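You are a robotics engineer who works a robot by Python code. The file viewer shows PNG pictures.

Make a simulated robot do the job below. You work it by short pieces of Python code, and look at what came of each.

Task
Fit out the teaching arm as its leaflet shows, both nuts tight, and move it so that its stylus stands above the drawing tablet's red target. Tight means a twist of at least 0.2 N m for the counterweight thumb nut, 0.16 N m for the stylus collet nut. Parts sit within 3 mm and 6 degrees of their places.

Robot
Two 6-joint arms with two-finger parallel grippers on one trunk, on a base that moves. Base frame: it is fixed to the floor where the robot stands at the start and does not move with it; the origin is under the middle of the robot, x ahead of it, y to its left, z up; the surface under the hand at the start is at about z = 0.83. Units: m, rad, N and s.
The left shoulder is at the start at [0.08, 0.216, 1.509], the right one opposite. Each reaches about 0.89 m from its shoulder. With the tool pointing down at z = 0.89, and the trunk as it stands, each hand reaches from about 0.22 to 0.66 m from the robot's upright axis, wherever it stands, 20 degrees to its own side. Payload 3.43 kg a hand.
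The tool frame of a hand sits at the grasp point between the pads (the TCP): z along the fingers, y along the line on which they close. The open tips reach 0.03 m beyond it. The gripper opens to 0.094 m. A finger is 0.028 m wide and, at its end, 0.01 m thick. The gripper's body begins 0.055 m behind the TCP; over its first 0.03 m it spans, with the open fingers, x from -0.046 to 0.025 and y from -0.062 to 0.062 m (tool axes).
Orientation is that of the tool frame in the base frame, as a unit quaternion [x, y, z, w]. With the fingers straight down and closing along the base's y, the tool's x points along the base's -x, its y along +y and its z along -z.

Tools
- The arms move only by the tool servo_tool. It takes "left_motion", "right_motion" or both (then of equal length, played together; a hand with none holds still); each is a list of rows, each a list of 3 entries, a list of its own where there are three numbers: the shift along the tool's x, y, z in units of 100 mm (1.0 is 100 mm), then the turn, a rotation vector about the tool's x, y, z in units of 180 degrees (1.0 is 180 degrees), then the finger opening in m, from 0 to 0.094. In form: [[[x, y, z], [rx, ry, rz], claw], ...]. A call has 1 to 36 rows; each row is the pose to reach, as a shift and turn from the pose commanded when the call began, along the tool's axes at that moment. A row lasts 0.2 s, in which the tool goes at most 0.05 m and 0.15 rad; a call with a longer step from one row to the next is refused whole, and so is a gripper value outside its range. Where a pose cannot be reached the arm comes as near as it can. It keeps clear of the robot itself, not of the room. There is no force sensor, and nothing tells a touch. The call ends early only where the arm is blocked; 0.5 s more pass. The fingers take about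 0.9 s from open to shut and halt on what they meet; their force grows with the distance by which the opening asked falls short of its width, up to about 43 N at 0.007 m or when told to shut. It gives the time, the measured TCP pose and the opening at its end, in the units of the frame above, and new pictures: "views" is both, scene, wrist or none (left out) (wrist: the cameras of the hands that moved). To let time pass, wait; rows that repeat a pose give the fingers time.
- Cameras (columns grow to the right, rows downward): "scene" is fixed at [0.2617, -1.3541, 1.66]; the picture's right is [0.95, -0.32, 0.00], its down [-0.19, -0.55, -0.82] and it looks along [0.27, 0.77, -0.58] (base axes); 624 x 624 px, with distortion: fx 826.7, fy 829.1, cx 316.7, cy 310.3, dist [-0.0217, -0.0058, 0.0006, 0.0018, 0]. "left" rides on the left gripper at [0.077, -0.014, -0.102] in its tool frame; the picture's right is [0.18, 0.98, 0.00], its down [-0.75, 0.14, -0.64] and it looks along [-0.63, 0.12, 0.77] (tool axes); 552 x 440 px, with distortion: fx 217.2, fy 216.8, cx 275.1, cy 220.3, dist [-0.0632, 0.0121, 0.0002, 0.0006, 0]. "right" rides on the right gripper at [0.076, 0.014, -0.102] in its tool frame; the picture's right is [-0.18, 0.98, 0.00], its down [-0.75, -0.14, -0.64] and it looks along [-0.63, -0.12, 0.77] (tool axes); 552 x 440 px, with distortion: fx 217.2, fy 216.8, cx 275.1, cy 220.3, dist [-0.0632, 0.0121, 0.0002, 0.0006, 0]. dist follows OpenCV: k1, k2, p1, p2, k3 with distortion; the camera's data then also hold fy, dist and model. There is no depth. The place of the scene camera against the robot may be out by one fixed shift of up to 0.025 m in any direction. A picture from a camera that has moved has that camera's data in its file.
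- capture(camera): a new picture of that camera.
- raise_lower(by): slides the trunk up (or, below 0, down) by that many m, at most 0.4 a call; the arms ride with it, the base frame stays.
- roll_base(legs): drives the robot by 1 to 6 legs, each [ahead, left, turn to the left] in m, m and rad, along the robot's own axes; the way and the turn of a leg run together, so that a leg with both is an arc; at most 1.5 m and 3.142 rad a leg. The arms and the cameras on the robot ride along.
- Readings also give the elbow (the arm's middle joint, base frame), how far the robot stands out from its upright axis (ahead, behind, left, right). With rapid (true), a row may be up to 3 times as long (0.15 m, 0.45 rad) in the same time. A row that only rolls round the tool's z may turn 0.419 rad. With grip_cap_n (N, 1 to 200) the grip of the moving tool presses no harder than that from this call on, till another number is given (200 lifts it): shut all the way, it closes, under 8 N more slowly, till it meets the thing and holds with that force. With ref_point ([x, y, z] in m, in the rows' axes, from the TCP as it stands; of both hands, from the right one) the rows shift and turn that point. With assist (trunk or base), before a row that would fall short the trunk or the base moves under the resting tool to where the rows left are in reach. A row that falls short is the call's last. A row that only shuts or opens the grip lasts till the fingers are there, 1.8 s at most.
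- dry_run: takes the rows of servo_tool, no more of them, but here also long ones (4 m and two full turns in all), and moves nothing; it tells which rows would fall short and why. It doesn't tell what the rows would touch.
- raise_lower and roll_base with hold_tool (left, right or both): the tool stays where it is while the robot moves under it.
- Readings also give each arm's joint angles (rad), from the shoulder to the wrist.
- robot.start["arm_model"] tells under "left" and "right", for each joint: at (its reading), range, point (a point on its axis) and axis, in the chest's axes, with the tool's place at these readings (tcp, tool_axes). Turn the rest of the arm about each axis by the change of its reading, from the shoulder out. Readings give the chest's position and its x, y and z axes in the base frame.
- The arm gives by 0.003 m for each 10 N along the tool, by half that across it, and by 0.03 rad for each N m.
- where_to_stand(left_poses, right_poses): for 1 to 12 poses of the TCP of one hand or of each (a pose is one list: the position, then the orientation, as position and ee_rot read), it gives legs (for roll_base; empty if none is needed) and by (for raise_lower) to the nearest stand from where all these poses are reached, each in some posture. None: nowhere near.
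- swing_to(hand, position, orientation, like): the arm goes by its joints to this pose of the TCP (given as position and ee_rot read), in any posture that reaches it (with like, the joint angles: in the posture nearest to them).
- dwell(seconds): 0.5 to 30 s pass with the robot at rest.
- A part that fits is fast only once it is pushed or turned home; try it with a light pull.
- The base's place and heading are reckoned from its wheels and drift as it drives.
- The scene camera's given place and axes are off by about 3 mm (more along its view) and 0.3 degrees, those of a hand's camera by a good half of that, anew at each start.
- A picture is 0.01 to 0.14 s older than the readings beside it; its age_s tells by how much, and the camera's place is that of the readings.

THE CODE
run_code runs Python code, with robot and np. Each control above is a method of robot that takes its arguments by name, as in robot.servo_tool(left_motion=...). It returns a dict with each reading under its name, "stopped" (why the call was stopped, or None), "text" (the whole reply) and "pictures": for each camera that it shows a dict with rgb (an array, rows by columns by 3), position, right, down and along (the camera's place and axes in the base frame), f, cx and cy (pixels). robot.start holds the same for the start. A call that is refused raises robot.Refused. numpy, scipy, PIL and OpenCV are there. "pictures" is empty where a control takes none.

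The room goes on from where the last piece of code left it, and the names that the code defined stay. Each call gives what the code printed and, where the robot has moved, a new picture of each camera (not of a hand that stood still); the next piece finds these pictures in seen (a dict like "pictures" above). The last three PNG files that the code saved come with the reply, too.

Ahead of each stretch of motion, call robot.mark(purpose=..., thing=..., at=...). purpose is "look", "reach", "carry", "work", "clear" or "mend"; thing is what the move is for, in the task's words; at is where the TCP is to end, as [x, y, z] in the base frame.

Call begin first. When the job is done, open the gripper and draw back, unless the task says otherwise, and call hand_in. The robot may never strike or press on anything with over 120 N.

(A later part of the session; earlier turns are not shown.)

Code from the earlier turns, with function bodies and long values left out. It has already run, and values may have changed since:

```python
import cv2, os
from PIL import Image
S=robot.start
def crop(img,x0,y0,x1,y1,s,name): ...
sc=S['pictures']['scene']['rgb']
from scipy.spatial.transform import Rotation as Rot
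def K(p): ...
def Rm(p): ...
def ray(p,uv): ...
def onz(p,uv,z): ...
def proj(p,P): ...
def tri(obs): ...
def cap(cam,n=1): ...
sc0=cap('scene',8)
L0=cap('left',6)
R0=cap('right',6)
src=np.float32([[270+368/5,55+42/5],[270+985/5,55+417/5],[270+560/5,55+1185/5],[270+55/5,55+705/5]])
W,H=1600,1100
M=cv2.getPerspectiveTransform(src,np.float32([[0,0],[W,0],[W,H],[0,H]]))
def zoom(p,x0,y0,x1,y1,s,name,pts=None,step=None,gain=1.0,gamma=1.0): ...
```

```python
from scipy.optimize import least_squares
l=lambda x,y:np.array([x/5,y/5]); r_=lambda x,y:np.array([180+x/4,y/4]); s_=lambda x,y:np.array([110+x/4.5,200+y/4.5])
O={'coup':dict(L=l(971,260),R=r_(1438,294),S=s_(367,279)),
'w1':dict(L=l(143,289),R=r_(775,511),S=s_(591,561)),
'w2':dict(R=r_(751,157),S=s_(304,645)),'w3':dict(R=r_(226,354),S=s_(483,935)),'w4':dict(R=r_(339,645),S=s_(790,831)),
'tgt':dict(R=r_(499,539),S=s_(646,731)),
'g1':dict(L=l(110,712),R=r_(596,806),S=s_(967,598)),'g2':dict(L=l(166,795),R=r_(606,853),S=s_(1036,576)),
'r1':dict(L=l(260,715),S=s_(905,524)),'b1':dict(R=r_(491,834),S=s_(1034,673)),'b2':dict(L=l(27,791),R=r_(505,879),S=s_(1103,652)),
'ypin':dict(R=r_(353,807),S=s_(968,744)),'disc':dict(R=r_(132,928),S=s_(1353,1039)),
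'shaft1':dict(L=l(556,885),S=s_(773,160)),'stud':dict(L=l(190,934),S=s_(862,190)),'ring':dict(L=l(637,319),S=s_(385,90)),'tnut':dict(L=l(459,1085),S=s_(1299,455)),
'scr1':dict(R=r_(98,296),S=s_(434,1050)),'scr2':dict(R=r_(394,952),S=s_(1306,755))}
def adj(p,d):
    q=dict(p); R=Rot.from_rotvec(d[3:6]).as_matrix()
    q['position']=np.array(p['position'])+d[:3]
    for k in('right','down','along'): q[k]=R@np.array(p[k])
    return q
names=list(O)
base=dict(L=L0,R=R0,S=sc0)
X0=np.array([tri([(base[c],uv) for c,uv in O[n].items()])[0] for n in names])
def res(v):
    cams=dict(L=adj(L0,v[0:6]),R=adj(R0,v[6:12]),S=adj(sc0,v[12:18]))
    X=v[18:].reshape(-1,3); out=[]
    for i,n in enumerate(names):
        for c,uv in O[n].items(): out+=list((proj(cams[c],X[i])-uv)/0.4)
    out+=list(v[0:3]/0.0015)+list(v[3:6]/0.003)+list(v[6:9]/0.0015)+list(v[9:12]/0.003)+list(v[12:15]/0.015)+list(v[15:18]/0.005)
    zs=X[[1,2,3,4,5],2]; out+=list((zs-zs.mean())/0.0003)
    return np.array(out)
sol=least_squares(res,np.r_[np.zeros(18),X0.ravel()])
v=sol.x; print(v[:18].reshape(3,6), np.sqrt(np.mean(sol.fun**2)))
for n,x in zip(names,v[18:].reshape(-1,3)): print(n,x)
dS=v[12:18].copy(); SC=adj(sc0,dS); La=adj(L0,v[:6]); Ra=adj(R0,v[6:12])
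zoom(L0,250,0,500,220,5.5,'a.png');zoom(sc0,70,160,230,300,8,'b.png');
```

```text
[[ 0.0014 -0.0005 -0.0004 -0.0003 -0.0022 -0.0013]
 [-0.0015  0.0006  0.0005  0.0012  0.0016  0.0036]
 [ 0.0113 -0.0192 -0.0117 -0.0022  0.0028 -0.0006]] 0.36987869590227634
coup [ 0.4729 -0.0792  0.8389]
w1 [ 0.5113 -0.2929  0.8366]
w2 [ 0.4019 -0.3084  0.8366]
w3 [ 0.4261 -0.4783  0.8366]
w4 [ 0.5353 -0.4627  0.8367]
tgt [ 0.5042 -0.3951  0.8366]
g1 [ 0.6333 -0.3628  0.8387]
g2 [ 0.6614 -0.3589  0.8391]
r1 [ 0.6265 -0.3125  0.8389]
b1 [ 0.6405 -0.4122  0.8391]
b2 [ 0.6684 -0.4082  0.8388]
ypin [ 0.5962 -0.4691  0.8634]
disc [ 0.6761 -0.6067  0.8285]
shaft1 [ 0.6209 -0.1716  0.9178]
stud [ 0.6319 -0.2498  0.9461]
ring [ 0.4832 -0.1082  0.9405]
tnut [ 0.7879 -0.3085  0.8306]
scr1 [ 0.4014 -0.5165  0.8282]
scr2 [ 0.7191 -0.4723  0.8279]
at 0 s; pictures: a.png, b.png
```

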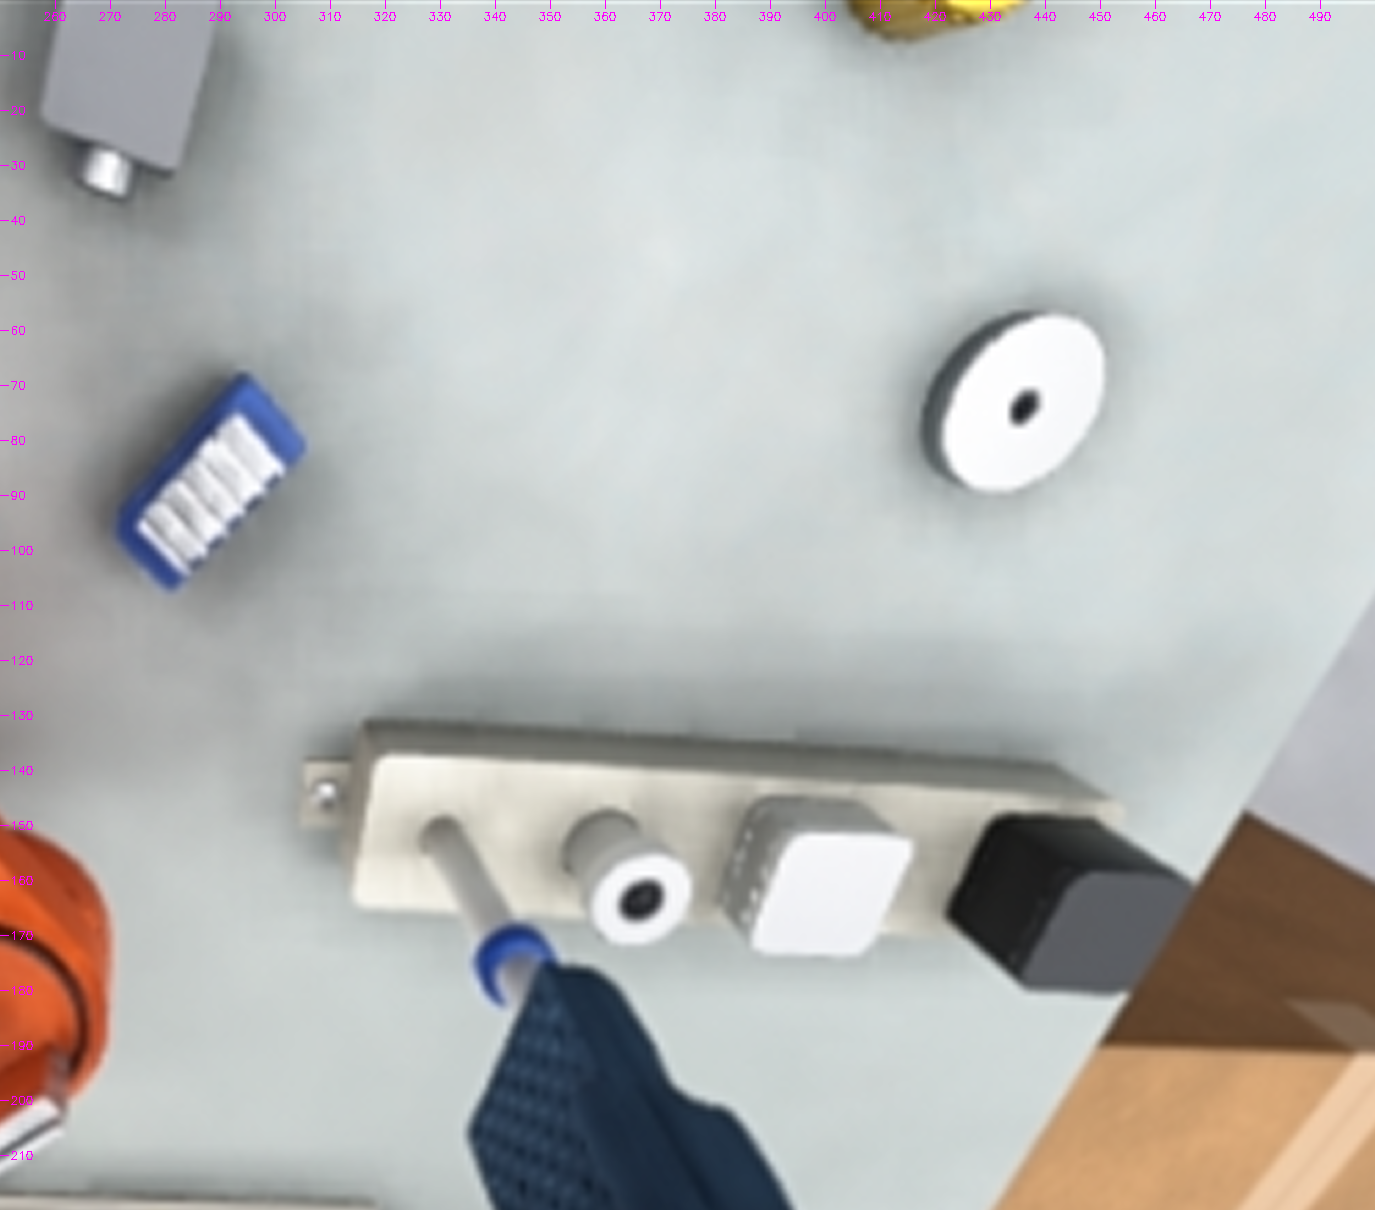

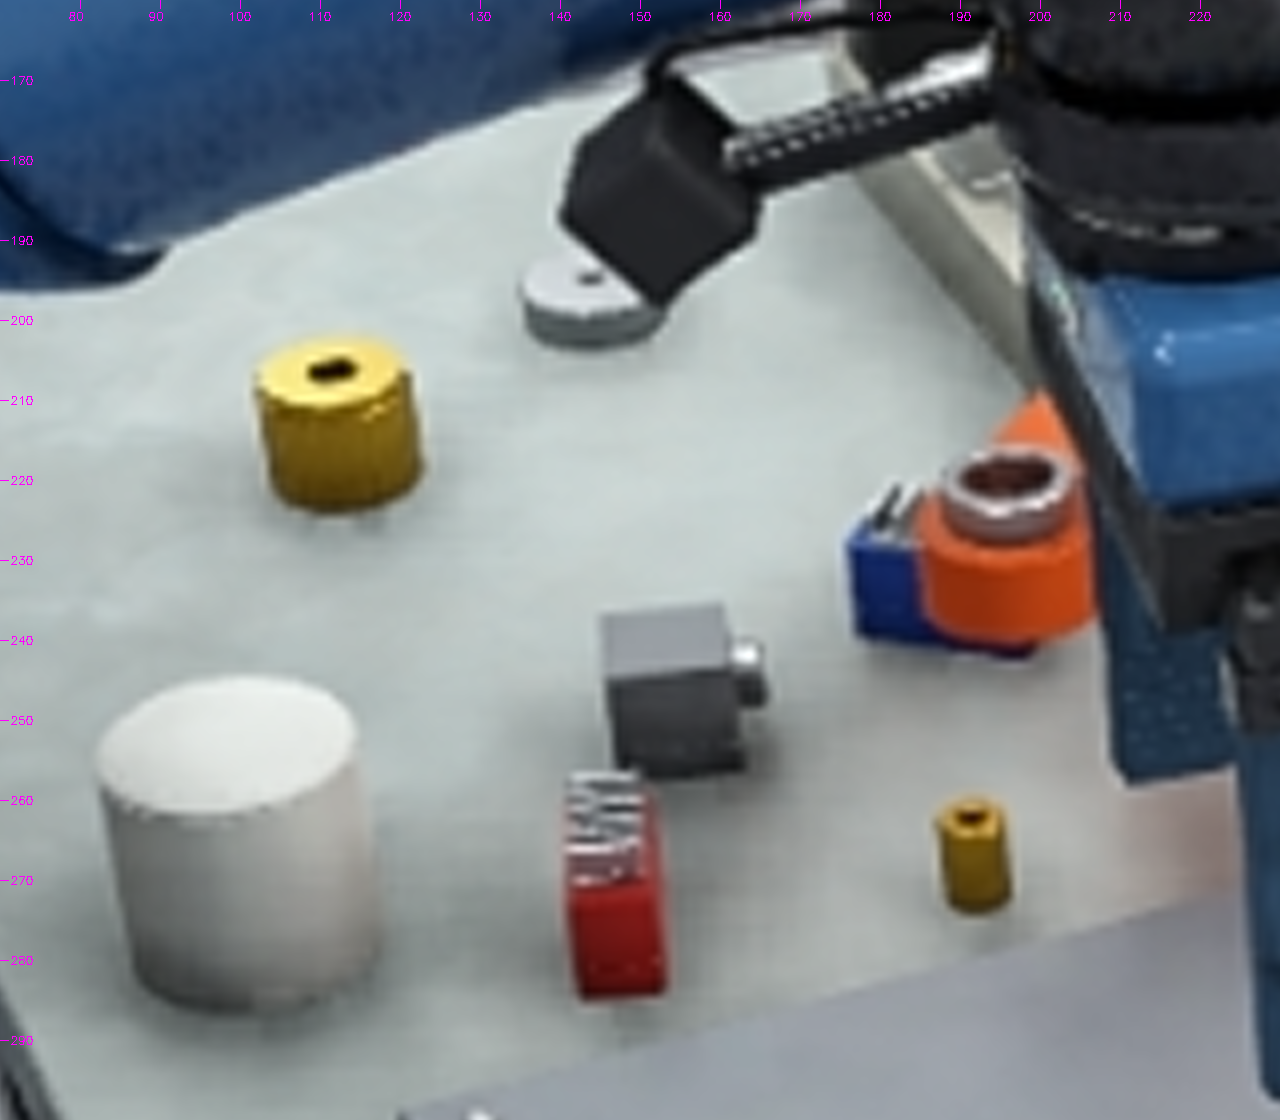

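```python
for k in ('left_position','left_ee_rot','right_position','right_ee_rot','left_joint angles','chest position'): print(k,S[k])
zt=0.818
def ortho(p,z,x0,x1,y0,y1,res=0.001):
    xs=np.arange(x1,x0,-res); ys=np.arange(y1,y0,-res)
    Y,X=np.meshgrid(ys,xs)
    P=np.c_[X.ravel(),Y.ravel(),np.full(X.size,z)]
    uv=proj(p,P).astype(np.float32)
    Q=(P-p['position'])@Rm(p).T
    bad=(Q[:,2]<0.01)|((Q[:,0]**2+Q[:,1]**2)/Q[:,2]**2>4.5); uv[bad]=-10
    im=cv2.remap(p['rgb'],uv[:,0].reshape(X.shape),uv[:,1].reshape(X.shape),cv2.INTER_CUBIC)
    im=np.ascontiguousarray(im)
    st=0.1 if (x1-x0)>0.4 else 0.02 if (x1-x0)>0.12 else 0.01
    for x in np.arange(np.ceil(x0/st)*st,x1,st):
        r=int(round((x1-x)/res)); cv2.line(im,(0,r),(10,r),(255,0,255),1); cv2.putText(im,'%.2f'%x,(12,r+4),0,0.4,(255,0,255),1)
    for y in np.arange(np.ceil(y0/st)*st,y1,st):
        c=int(round((y1-y)/res)); cv2.line(im,(c,0),(c,10),(255,0,255),1); cv2.putText(im,'%.2f'%y,(c-15,22),0,0.4,(255,0,255),1)
    return im
Image.fromarray(ortho(SC,zt,0.15,1.15,-1.05,0.5)).save('a.png')
Image.fromarray(ortho(La,zt,0.3,1.0,-0.6,0.45,0.0007)).save('b.png')
print('table front edge',onz(SC,[[30,200],[100,345],[230,620]],zt))
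print('leg foot',onz(SC,[[114,473]],0.0))
for z in (0.25,0.3,0.35): print('stay anchors',z,onz(SC,[[68,546],[89,450]],z),'base front',onz(SC,[[113,520],[105,570],[80,603],[30,622]],z))
zoom(sc0,0,250,250,624,3.5,'c.png');
```

```text
left_position [0.5272, 0.0315, 1.0642]
left_ee_rot [0.0, 1.0, 0.001, -0.001]
right_position [0.4672, -0.4338, 1.0641]
right_ee_rot [0.0, 1.0, 0.0, 0.0]
left_joint angles [-0.391, 0.394, 0.0, 1.55, 0.0, -1.946, 0.391]
chest position [0.0009, 0.0003, 1.5081]
table front edge [[ 0.2022  0.315   0.818 ]
 [ 0.2831 -0.2468  0.818 ]
 [ 0.3602 -0.8112  0.818 ]]
leg foot [[0.2594 0.2807 0.    ]]
stay anchors 0.25 [[ 0.1414 -0.147   0.25  ]
 [ 0.2154  0.1232  0.25  ]] base front [[ 0.2405 -0.1076  0.25  ]
 [ 0.2072 -0.2328  0.25  ]
 [ 0.1505 -0.2953  0.25  ]
 [ 0.0546 -0.3074  0.25  ]]
stay anchors 0.3 [[ 0.1461 -0.1908  0.3   ]
 [ 0.2174  0.0697  0.3   ]] base front [[ 0.2417 -0.1529  0.3   ]
 [ 0.2096 -0.2736  0.3   ]
 [ 0.1549 -0.3339  0.3   ]
 [ 0.0624 -0.3455  0.3   ]]
stay anchors 0.35 [[ 0.1509 -0.2347  0.35  ]
 [ 0.2195  0.0162  0.35  ]] base front [[ 0.2428 -0.1982  0.35  ]
 [ 0.2119 -0.3144  0.35  ]
 [ 0.1593 -0.3724  0.35  ]
 [ 0.0702 -0.3836  0.35  ]]
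at 0 s; pictures: a.png, b.png, c.png
```

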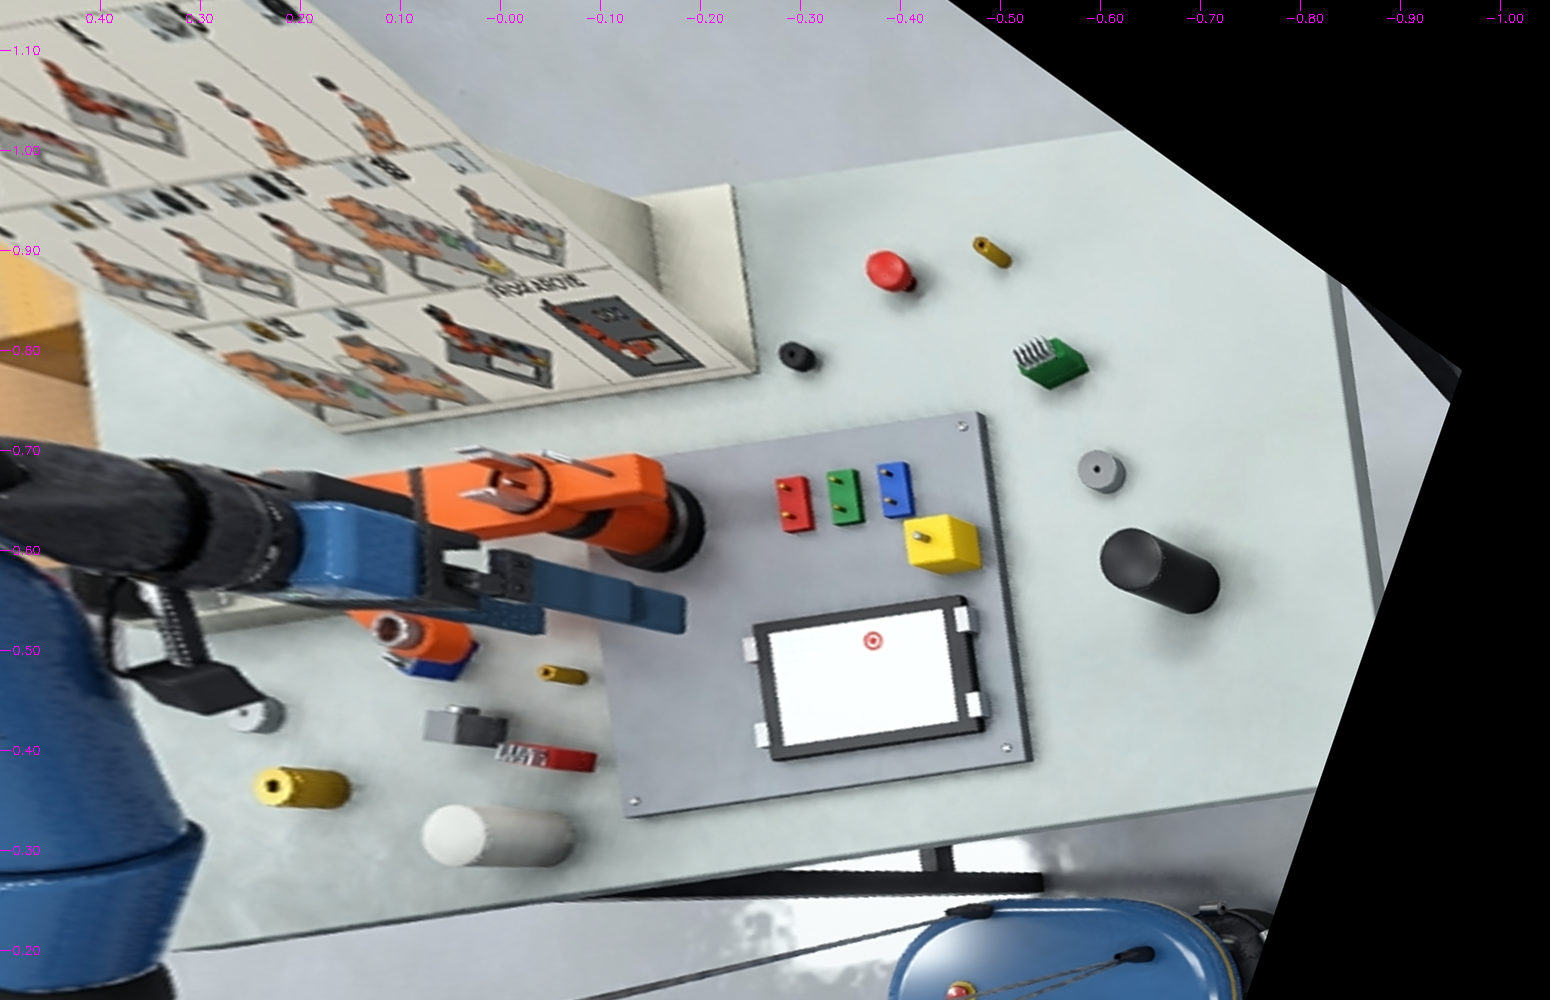

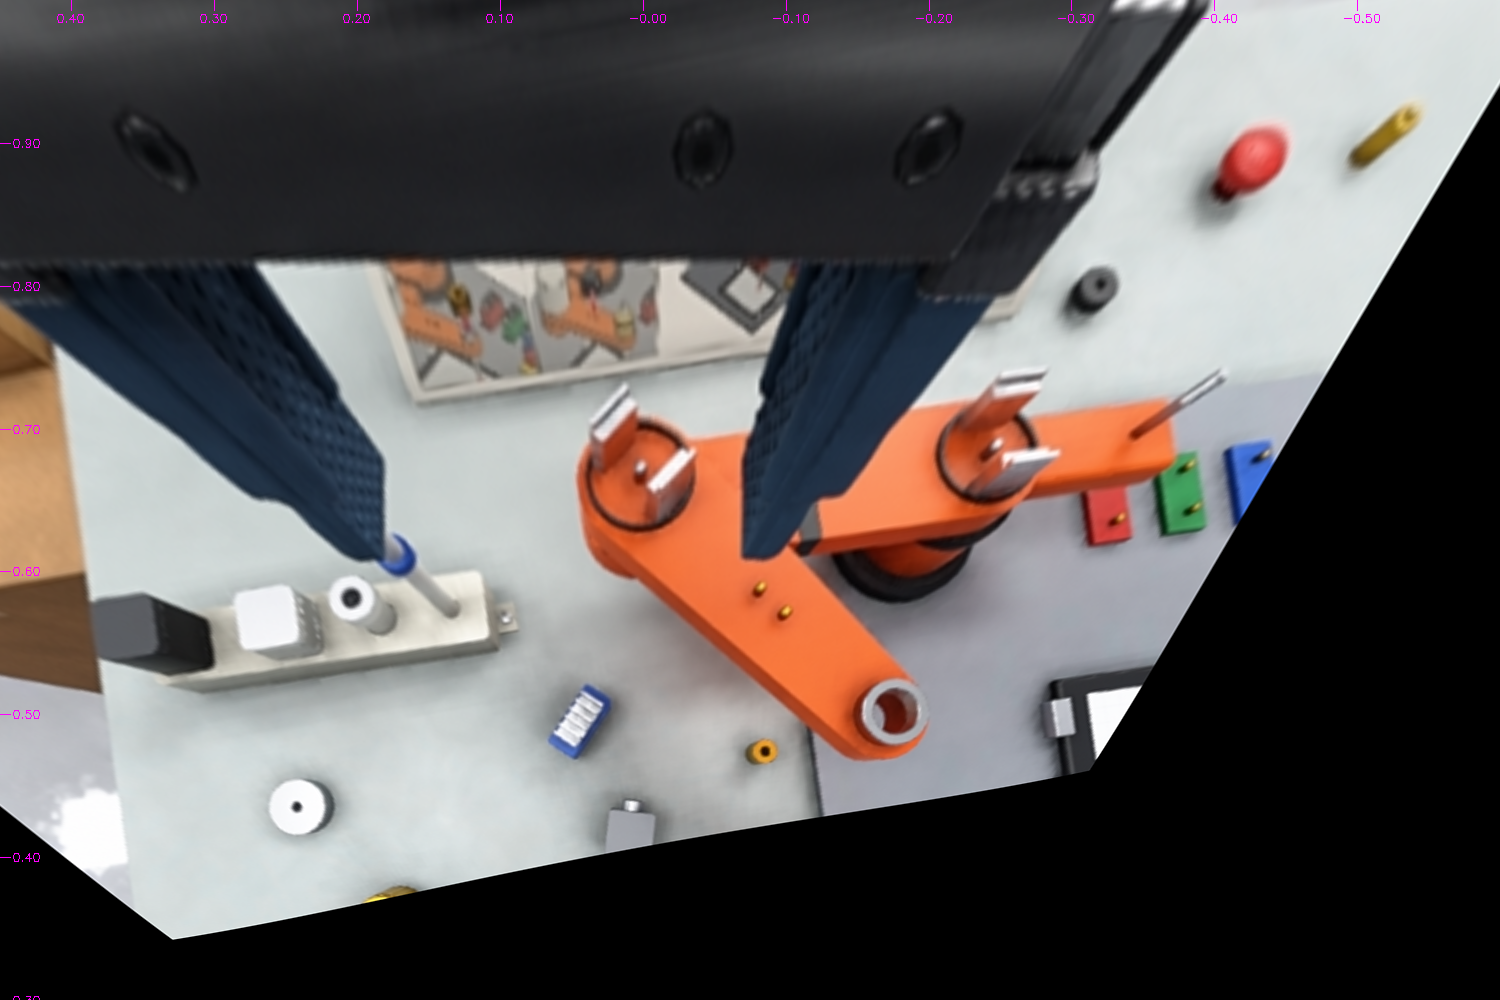

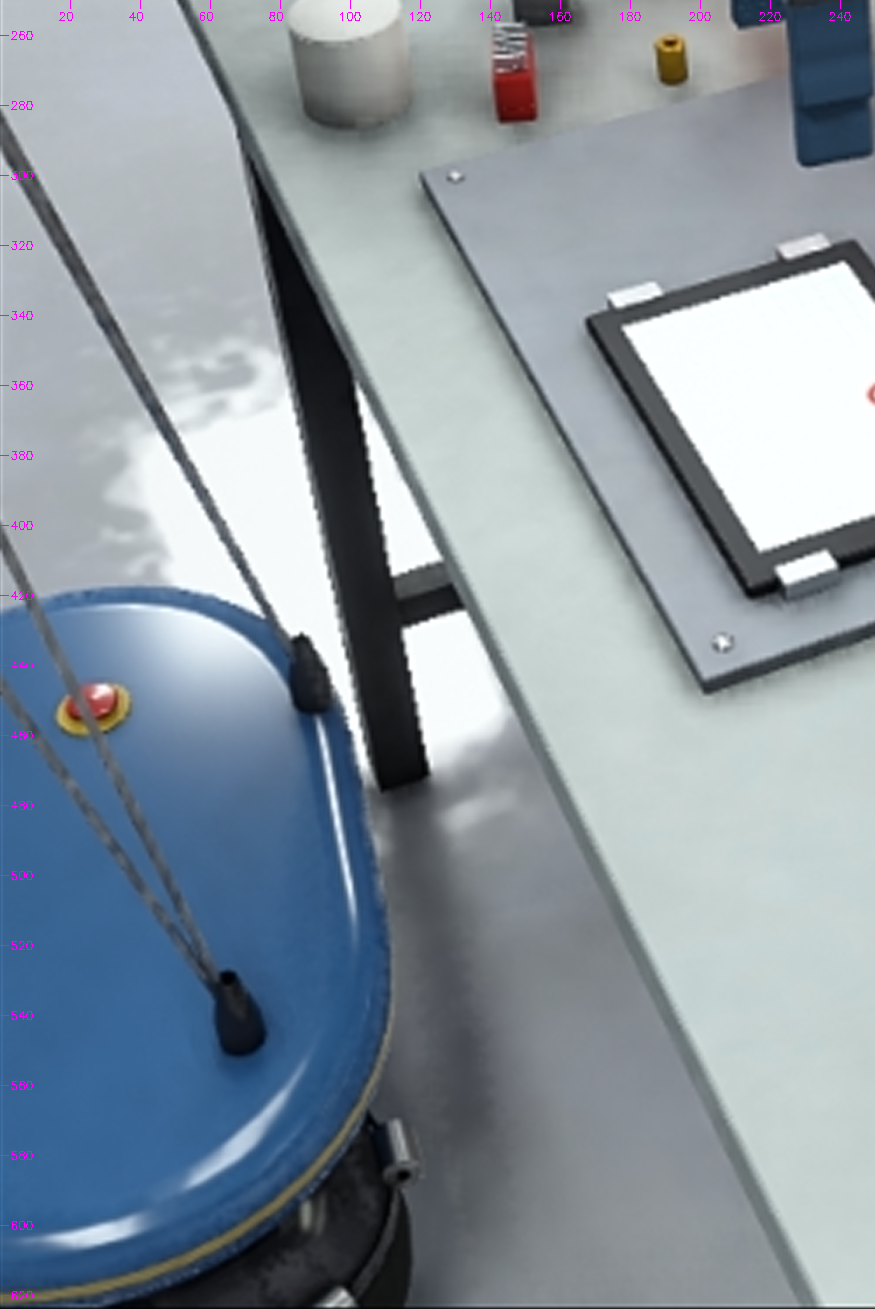

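```python
import time
AM=S['arm_model']
def fk(hand,q,chest=np.zeros(3),Rc=np.eye(3),full=False):
    m=AM[hand]; R=np.eye(3); t=np.zeros(3); pts=[]
    for i in range(7):
        a=np.array(m['axis'][i]); p=np.array(m['point'][i]); pts.append(R@p+t)
        if np.linalg.norm(a)<0.5: continue
        Ri=Rot.from_rotvec(a/np.linalg.norm(a)*(q[i]-m['at'][i])).as_matrix()
        t=R@(p-Ri@p)+t; R=R@Ri
    P=R@np.array(m['tcp'])+t; Rt=R@np.array(m['tool_axes']).T
    if full: return chest+Rc@P,Rc@Rt,chest+np.array(pts)@Rc.T
    return chest+Rc@P,Rc@Rt
def Rz(a): return Rot.from_rotvec([0,0,a]).as_matrix()
D0=np.diag([-1.,1,-1])
def Rdown(yaw,tilt=0): return Rz(np.radians(yaw))@Rot.from_rotvec([0,-np.radians(tilt),0]).as_matrix()@D0
def ik(hand,P,R,chest,Rc=np.eye(3),q0=None):
    m=AM[hand]; idx=[0,1,3,4,5,6]; rg=np.array(m['range'])[idx]
    q0=np.array(m['at'] if q0 is None else q0,float)
    def f(x):
        q=np.zeros(7);q[idx]=x; p,r=fk(hand,q,chest,Rc)
        return np.r_[p-P,0.2*Rot.from_matrix(r@R.T).as_rotvec()]
    s=least_squares(f,np.clip(q0[idx],rg[:,0]+1e-4,rg[:,1]-1e-4),bounds=(rg[:,0],rg[:,1]),xtol=1e-7,ftol=1e-7,max_nfev=60)
    q=np.zeros(7);q[idx]=s.x
    return q,np.linalg.norm(s.fun)
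print(fk('left',S['left_joint angles'],np.array(S['chest position'])))
# planar reach map: TCP height (trunk at top) against radius from shoulder
for z in (0.85,0.9,0.95,1.0,1.03,1.06,1.09,1.12,1.15,1.2,1.25):
    ok=[]
    for r in np.arange(0.10,0.70,0.02):
        q,e=ik('right',np.array([0.08+r,-0.2155,z]),Rdown(0),np.array([0,0,1.508]),q0=[0,0.3,0,1.5,0,-1.8,0])
        ok.append('#' if e<5e-4 else '.')
    print(z,''.join(ok))
print('     r from 0.10 in steps of 0.02')
```

```text
(array([0.5264, 0.0324, 1.0643]), array([[-1.    ,  0.    , -0.0015],
       [-0.    ,  1.    ,  0.0007],
       [ 0.0015,  0.0007, -1.    ]]))
0.85 #####################.........
0.9 #######################.......
0.95 #########################.....
1.0 ##########################....
1.03 ###########################...
1.06 .####............##########...
1.09 ....................########..
1.12 ......................######..
1.15 ........................#####.
1.2 ..........................###.
1.25 ...........................###
     r from 0.10 in steps of 0.02
at 0 s; pictures: none, as the robot has not moved
```

```python
def quat(R): return [float(a) for a in Rot.from_matrix(R).as_quat()]
def pose(p,R): return [float(a) for a in p]+quat(R)
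for rp,lp in [([[0.888,-0.503,0.86]],None),([[0.888,-0.503,0.86],[0.866,-0.405,0.86],[0.62,-0.172,0.96]],[[0.545,0.3,0.89],[0.654,-0.41,0.88]]),([[1.0,-0.4,0.86]],None)]:
    kw=dict(right_poses=[pose(p,Rdown(8)) for p in rp])
    if lp: kw['left_poses']=[pose(p,Rdown(8)) for p in lp]
    try: print(robot.where_to_stand(**kw)['text'])
    except Exception as e: print('E',e)
for nm,a,b in (('s1',(87,433),(0,283)),('s2',(63,530),(0,398)),('s3',(62,531),(0,447))):
    n=np.cross(ray(SC,a),ray(SC,b)); o=SC['position']
    for y in (-0.12,0,0.1):
        print(nm,y,[round(o[0]-(n[1]*(y-o[1])+n[2]*(z-o[2]))/n[0],3) for z in (0.3,0.78,1.2)])
```

```text
legs: [[0.15, -0.45, 0.0], [0.0, 0.0, 1.047]]
by: -0.2
legs: None
by: None
legs: [[1.2, 0.075, 0.0], [0.0, 0.0, -0.524]]
by: 0.0
s1 -0.12 [np.float64(0.279), np.float64(0.169), np.float64(0.074)]
s1 0 [np.float64(0.25), np.float64(0.141), np.float64(0.045)]
s1 0.1 [np.float64(0.226), np.float64(0.117), np.float64(0.021)]
s2 -0.12 [np.float64(0.134), np.float64(0.078), np.float64(0.028)]
s2 0 [np.float64(0.106), np.float64(0.049), np.float64(-0.0)]
s2 0.1 [np.float64(0.082), np.float64(0.025), np.float64(-0.024)]
s3 -0.12 [np.float64(0.127), np.float64(0.006), np.float64(-0.1)]
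s3 0 [np.float64(0.081), np.float64(-0.041), np.float64(-0.147)]
s3 0.1 [np.float64(0.042), np.float64(-0.079), np.float64(-0.185)]
at 0 s; pictures: scene
```

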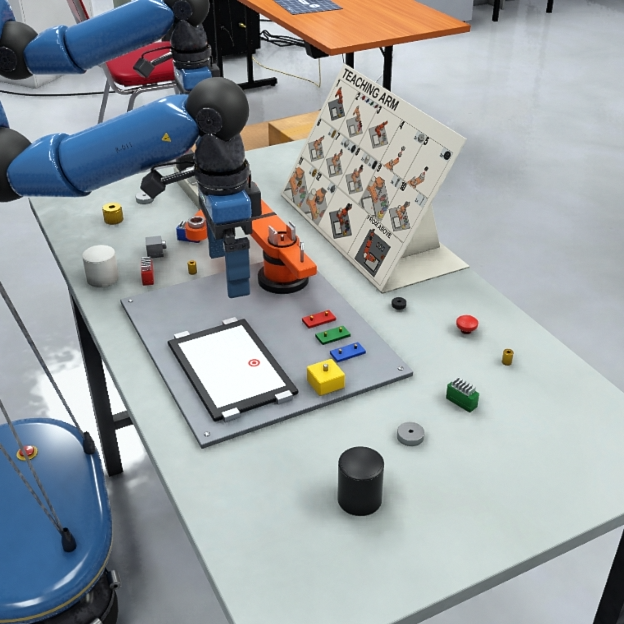

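```python
c8,s8=np.cos(np.radians(8)),np.sin(np.radians(8))
def uv2xy(u,v): return np.array([u*c8-v*s8,u*s8+v*c8])
def xy2uv(p): return np.array([p[0]*c8+p[1]*s8,-p[0]*s8+p[1]*c8])
for x in (0.76,0.8,0.84,0.88,0.92):
  for y in (-0.3,-0.5):
    r=robot.where_to_stand(right_poses=[pose([x,y,0.86],Rdown(8))],left_poses=[pose([x-0.06,y+0.43,0.86],Rdown(8))])
    print(x,y,r['legs'],r['by'], None if not r['legs'] else xy2uv(r['legs'][0]))
```

```text
0.76 -0.3 [[0.15, -0.225, 0.0]] -0.2 [ 0.1172 -0.2437]
0.76 -0.5 [[0.15, -0.225, 0.0]] -0.2 [ 0.1172 -0.2437]
0.8 -0.3 [[0.15, -0.225, 0.0]] -0.2 [ 0.1172 -0.2437]
0.8 -0.5 [[0.15, -0.225, 0.0]] -0.2 [ 0.1172 -0.2437]
0.84 -0.3 None None None
0.84 -0.5 None None None
0.88 -0.3 None None None
0.88 -0.5 None None None
0.92 -0.3 None None None
0.92 -0.5 None None None
at 0 s; pictures: scene
```

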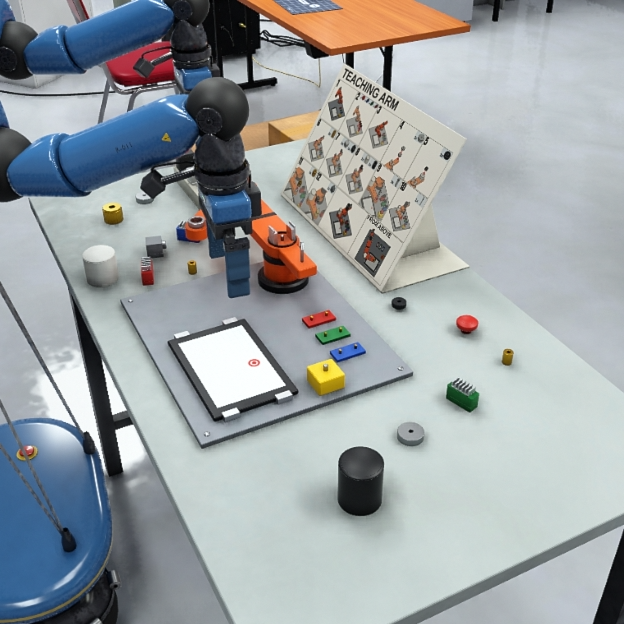

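```python
d=uv2xy(0.10,-0.33); th=np.radians(14)
al=(Rz(-th/2)[:2,:2]@d)/np.sinc(th/2/np.pi)
print(d,al)
robot.mark(purpose='reach',thing='red stop cap and drivers (step 2)',at=[0.704,-0.621,1.064])
r=robot.roll_base(legs=[[float(al[0]),float(al[1]),float(th)]])
print(r['text'])
last=r
```

```text
[ 0.145  -0.3129] [ 0.106 -0.329]
time_s: 2.4
left_position: [0.6435, -0.1514, 1.0642]
left_ee_rot: [-0.118, 0.993, -0.001, 0.0]
left_width: 0.0938
left_joint angles: [-0.389, 0.394, 0.0, 1.548, 0.0, -1.944, 0.391]
left_elbow: [0.3392, -0.1075, 1.1845]
right_position: [0.6956, -0.6197, 1.0644]
right_ee_rot: [-0.119, 0.993, -0.001, 0.001]
right_width: 0.0939
right_joint angles: [0.515, 0.293, 0.0, 1.703, 0.0, -1.997, -0.515]
right_elbow: [0.4056, -0.537, 1.1722]
trunk travel left (down, up): [-0.84, 0.0]
robot x, y, heading: [0.1404, -0.3087, 0.241]
stands out: [0.576, 0.391, 0.365, 0.494]
chest position: [0.1388, -0.3073, 1.508]
chest axes: [[0.9715, 0.237, 0.0006], [-0.237, 0.9715, -0.0024], [-0.0012, 0.0022, 1.0]]
at 2 s; pictures: scene, right, left
```

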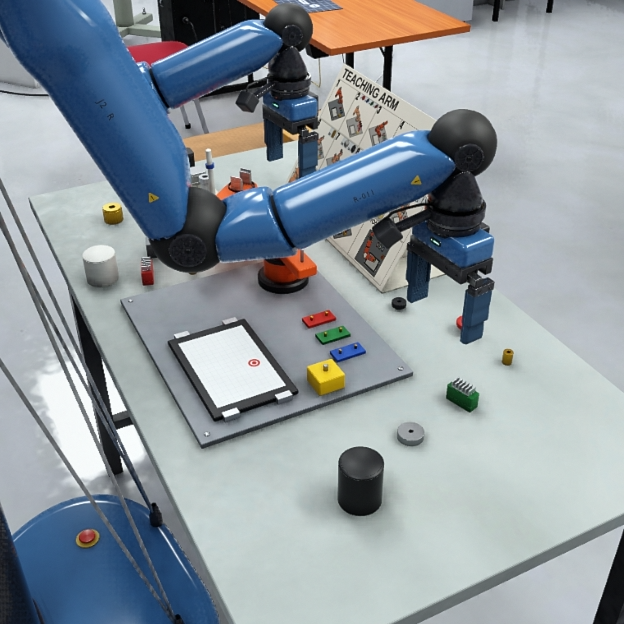

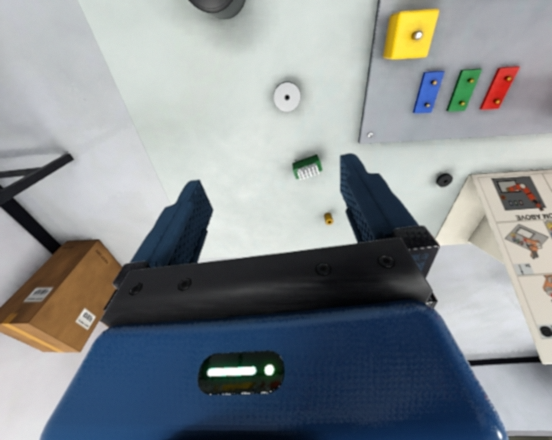

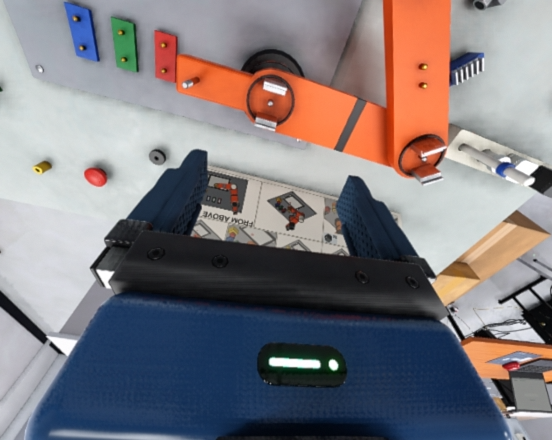

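```python
V={'S0':sc0,'L0':L0,'R0':R0}
def snap(name,cam,n=4):
    p=cap(cam,n); p['cam']=cam; V[name]=p; return p
V['S0']['cam']='scene';V['L0']['cam']='left';V['R0']['cam']='right'
S1=snap('S1','scene',6);L1=snap('L1','left',6);R1=snap('R1','right',6)
rr=robot.capture(camera='left'); print([k for k in rr]); 
for h,p in (('left',L1),('right',R1)):
    Rt=Rot.from_quat(last[h+'_ee_rot']).as_matrix()
    print(h,Rt.T@(p['position']-np.array(last[h+'_position'])),'\n',Rm(p)@Rt)
zoom(L1,20,0,290,220,5.5,'a.png');zoom(L1,282,0,552,260,5,'b.png');zoom(R1,260,0,552,260,5,'c.png');
```

```text
['stopped', 'text', 'taken', 'pictures']
left [ 0.0778 -0.0147 -0.1033] 
 [[ 0.1862  0.9825  0.0003]
 [-0.754   0.1431 -0.6411]
 [-0.6299  0.1191  0.7675]]
right [ 0.0747  0.0147 -0.1042] 
 [[-0.1842  0.9829 -0.0002]
 [-0.7534 -0.1413 -0.6422]
 [-0.6313 -0.1182  0.7665]]
at 2 s; pictures: a.png, b.png, c.png
```

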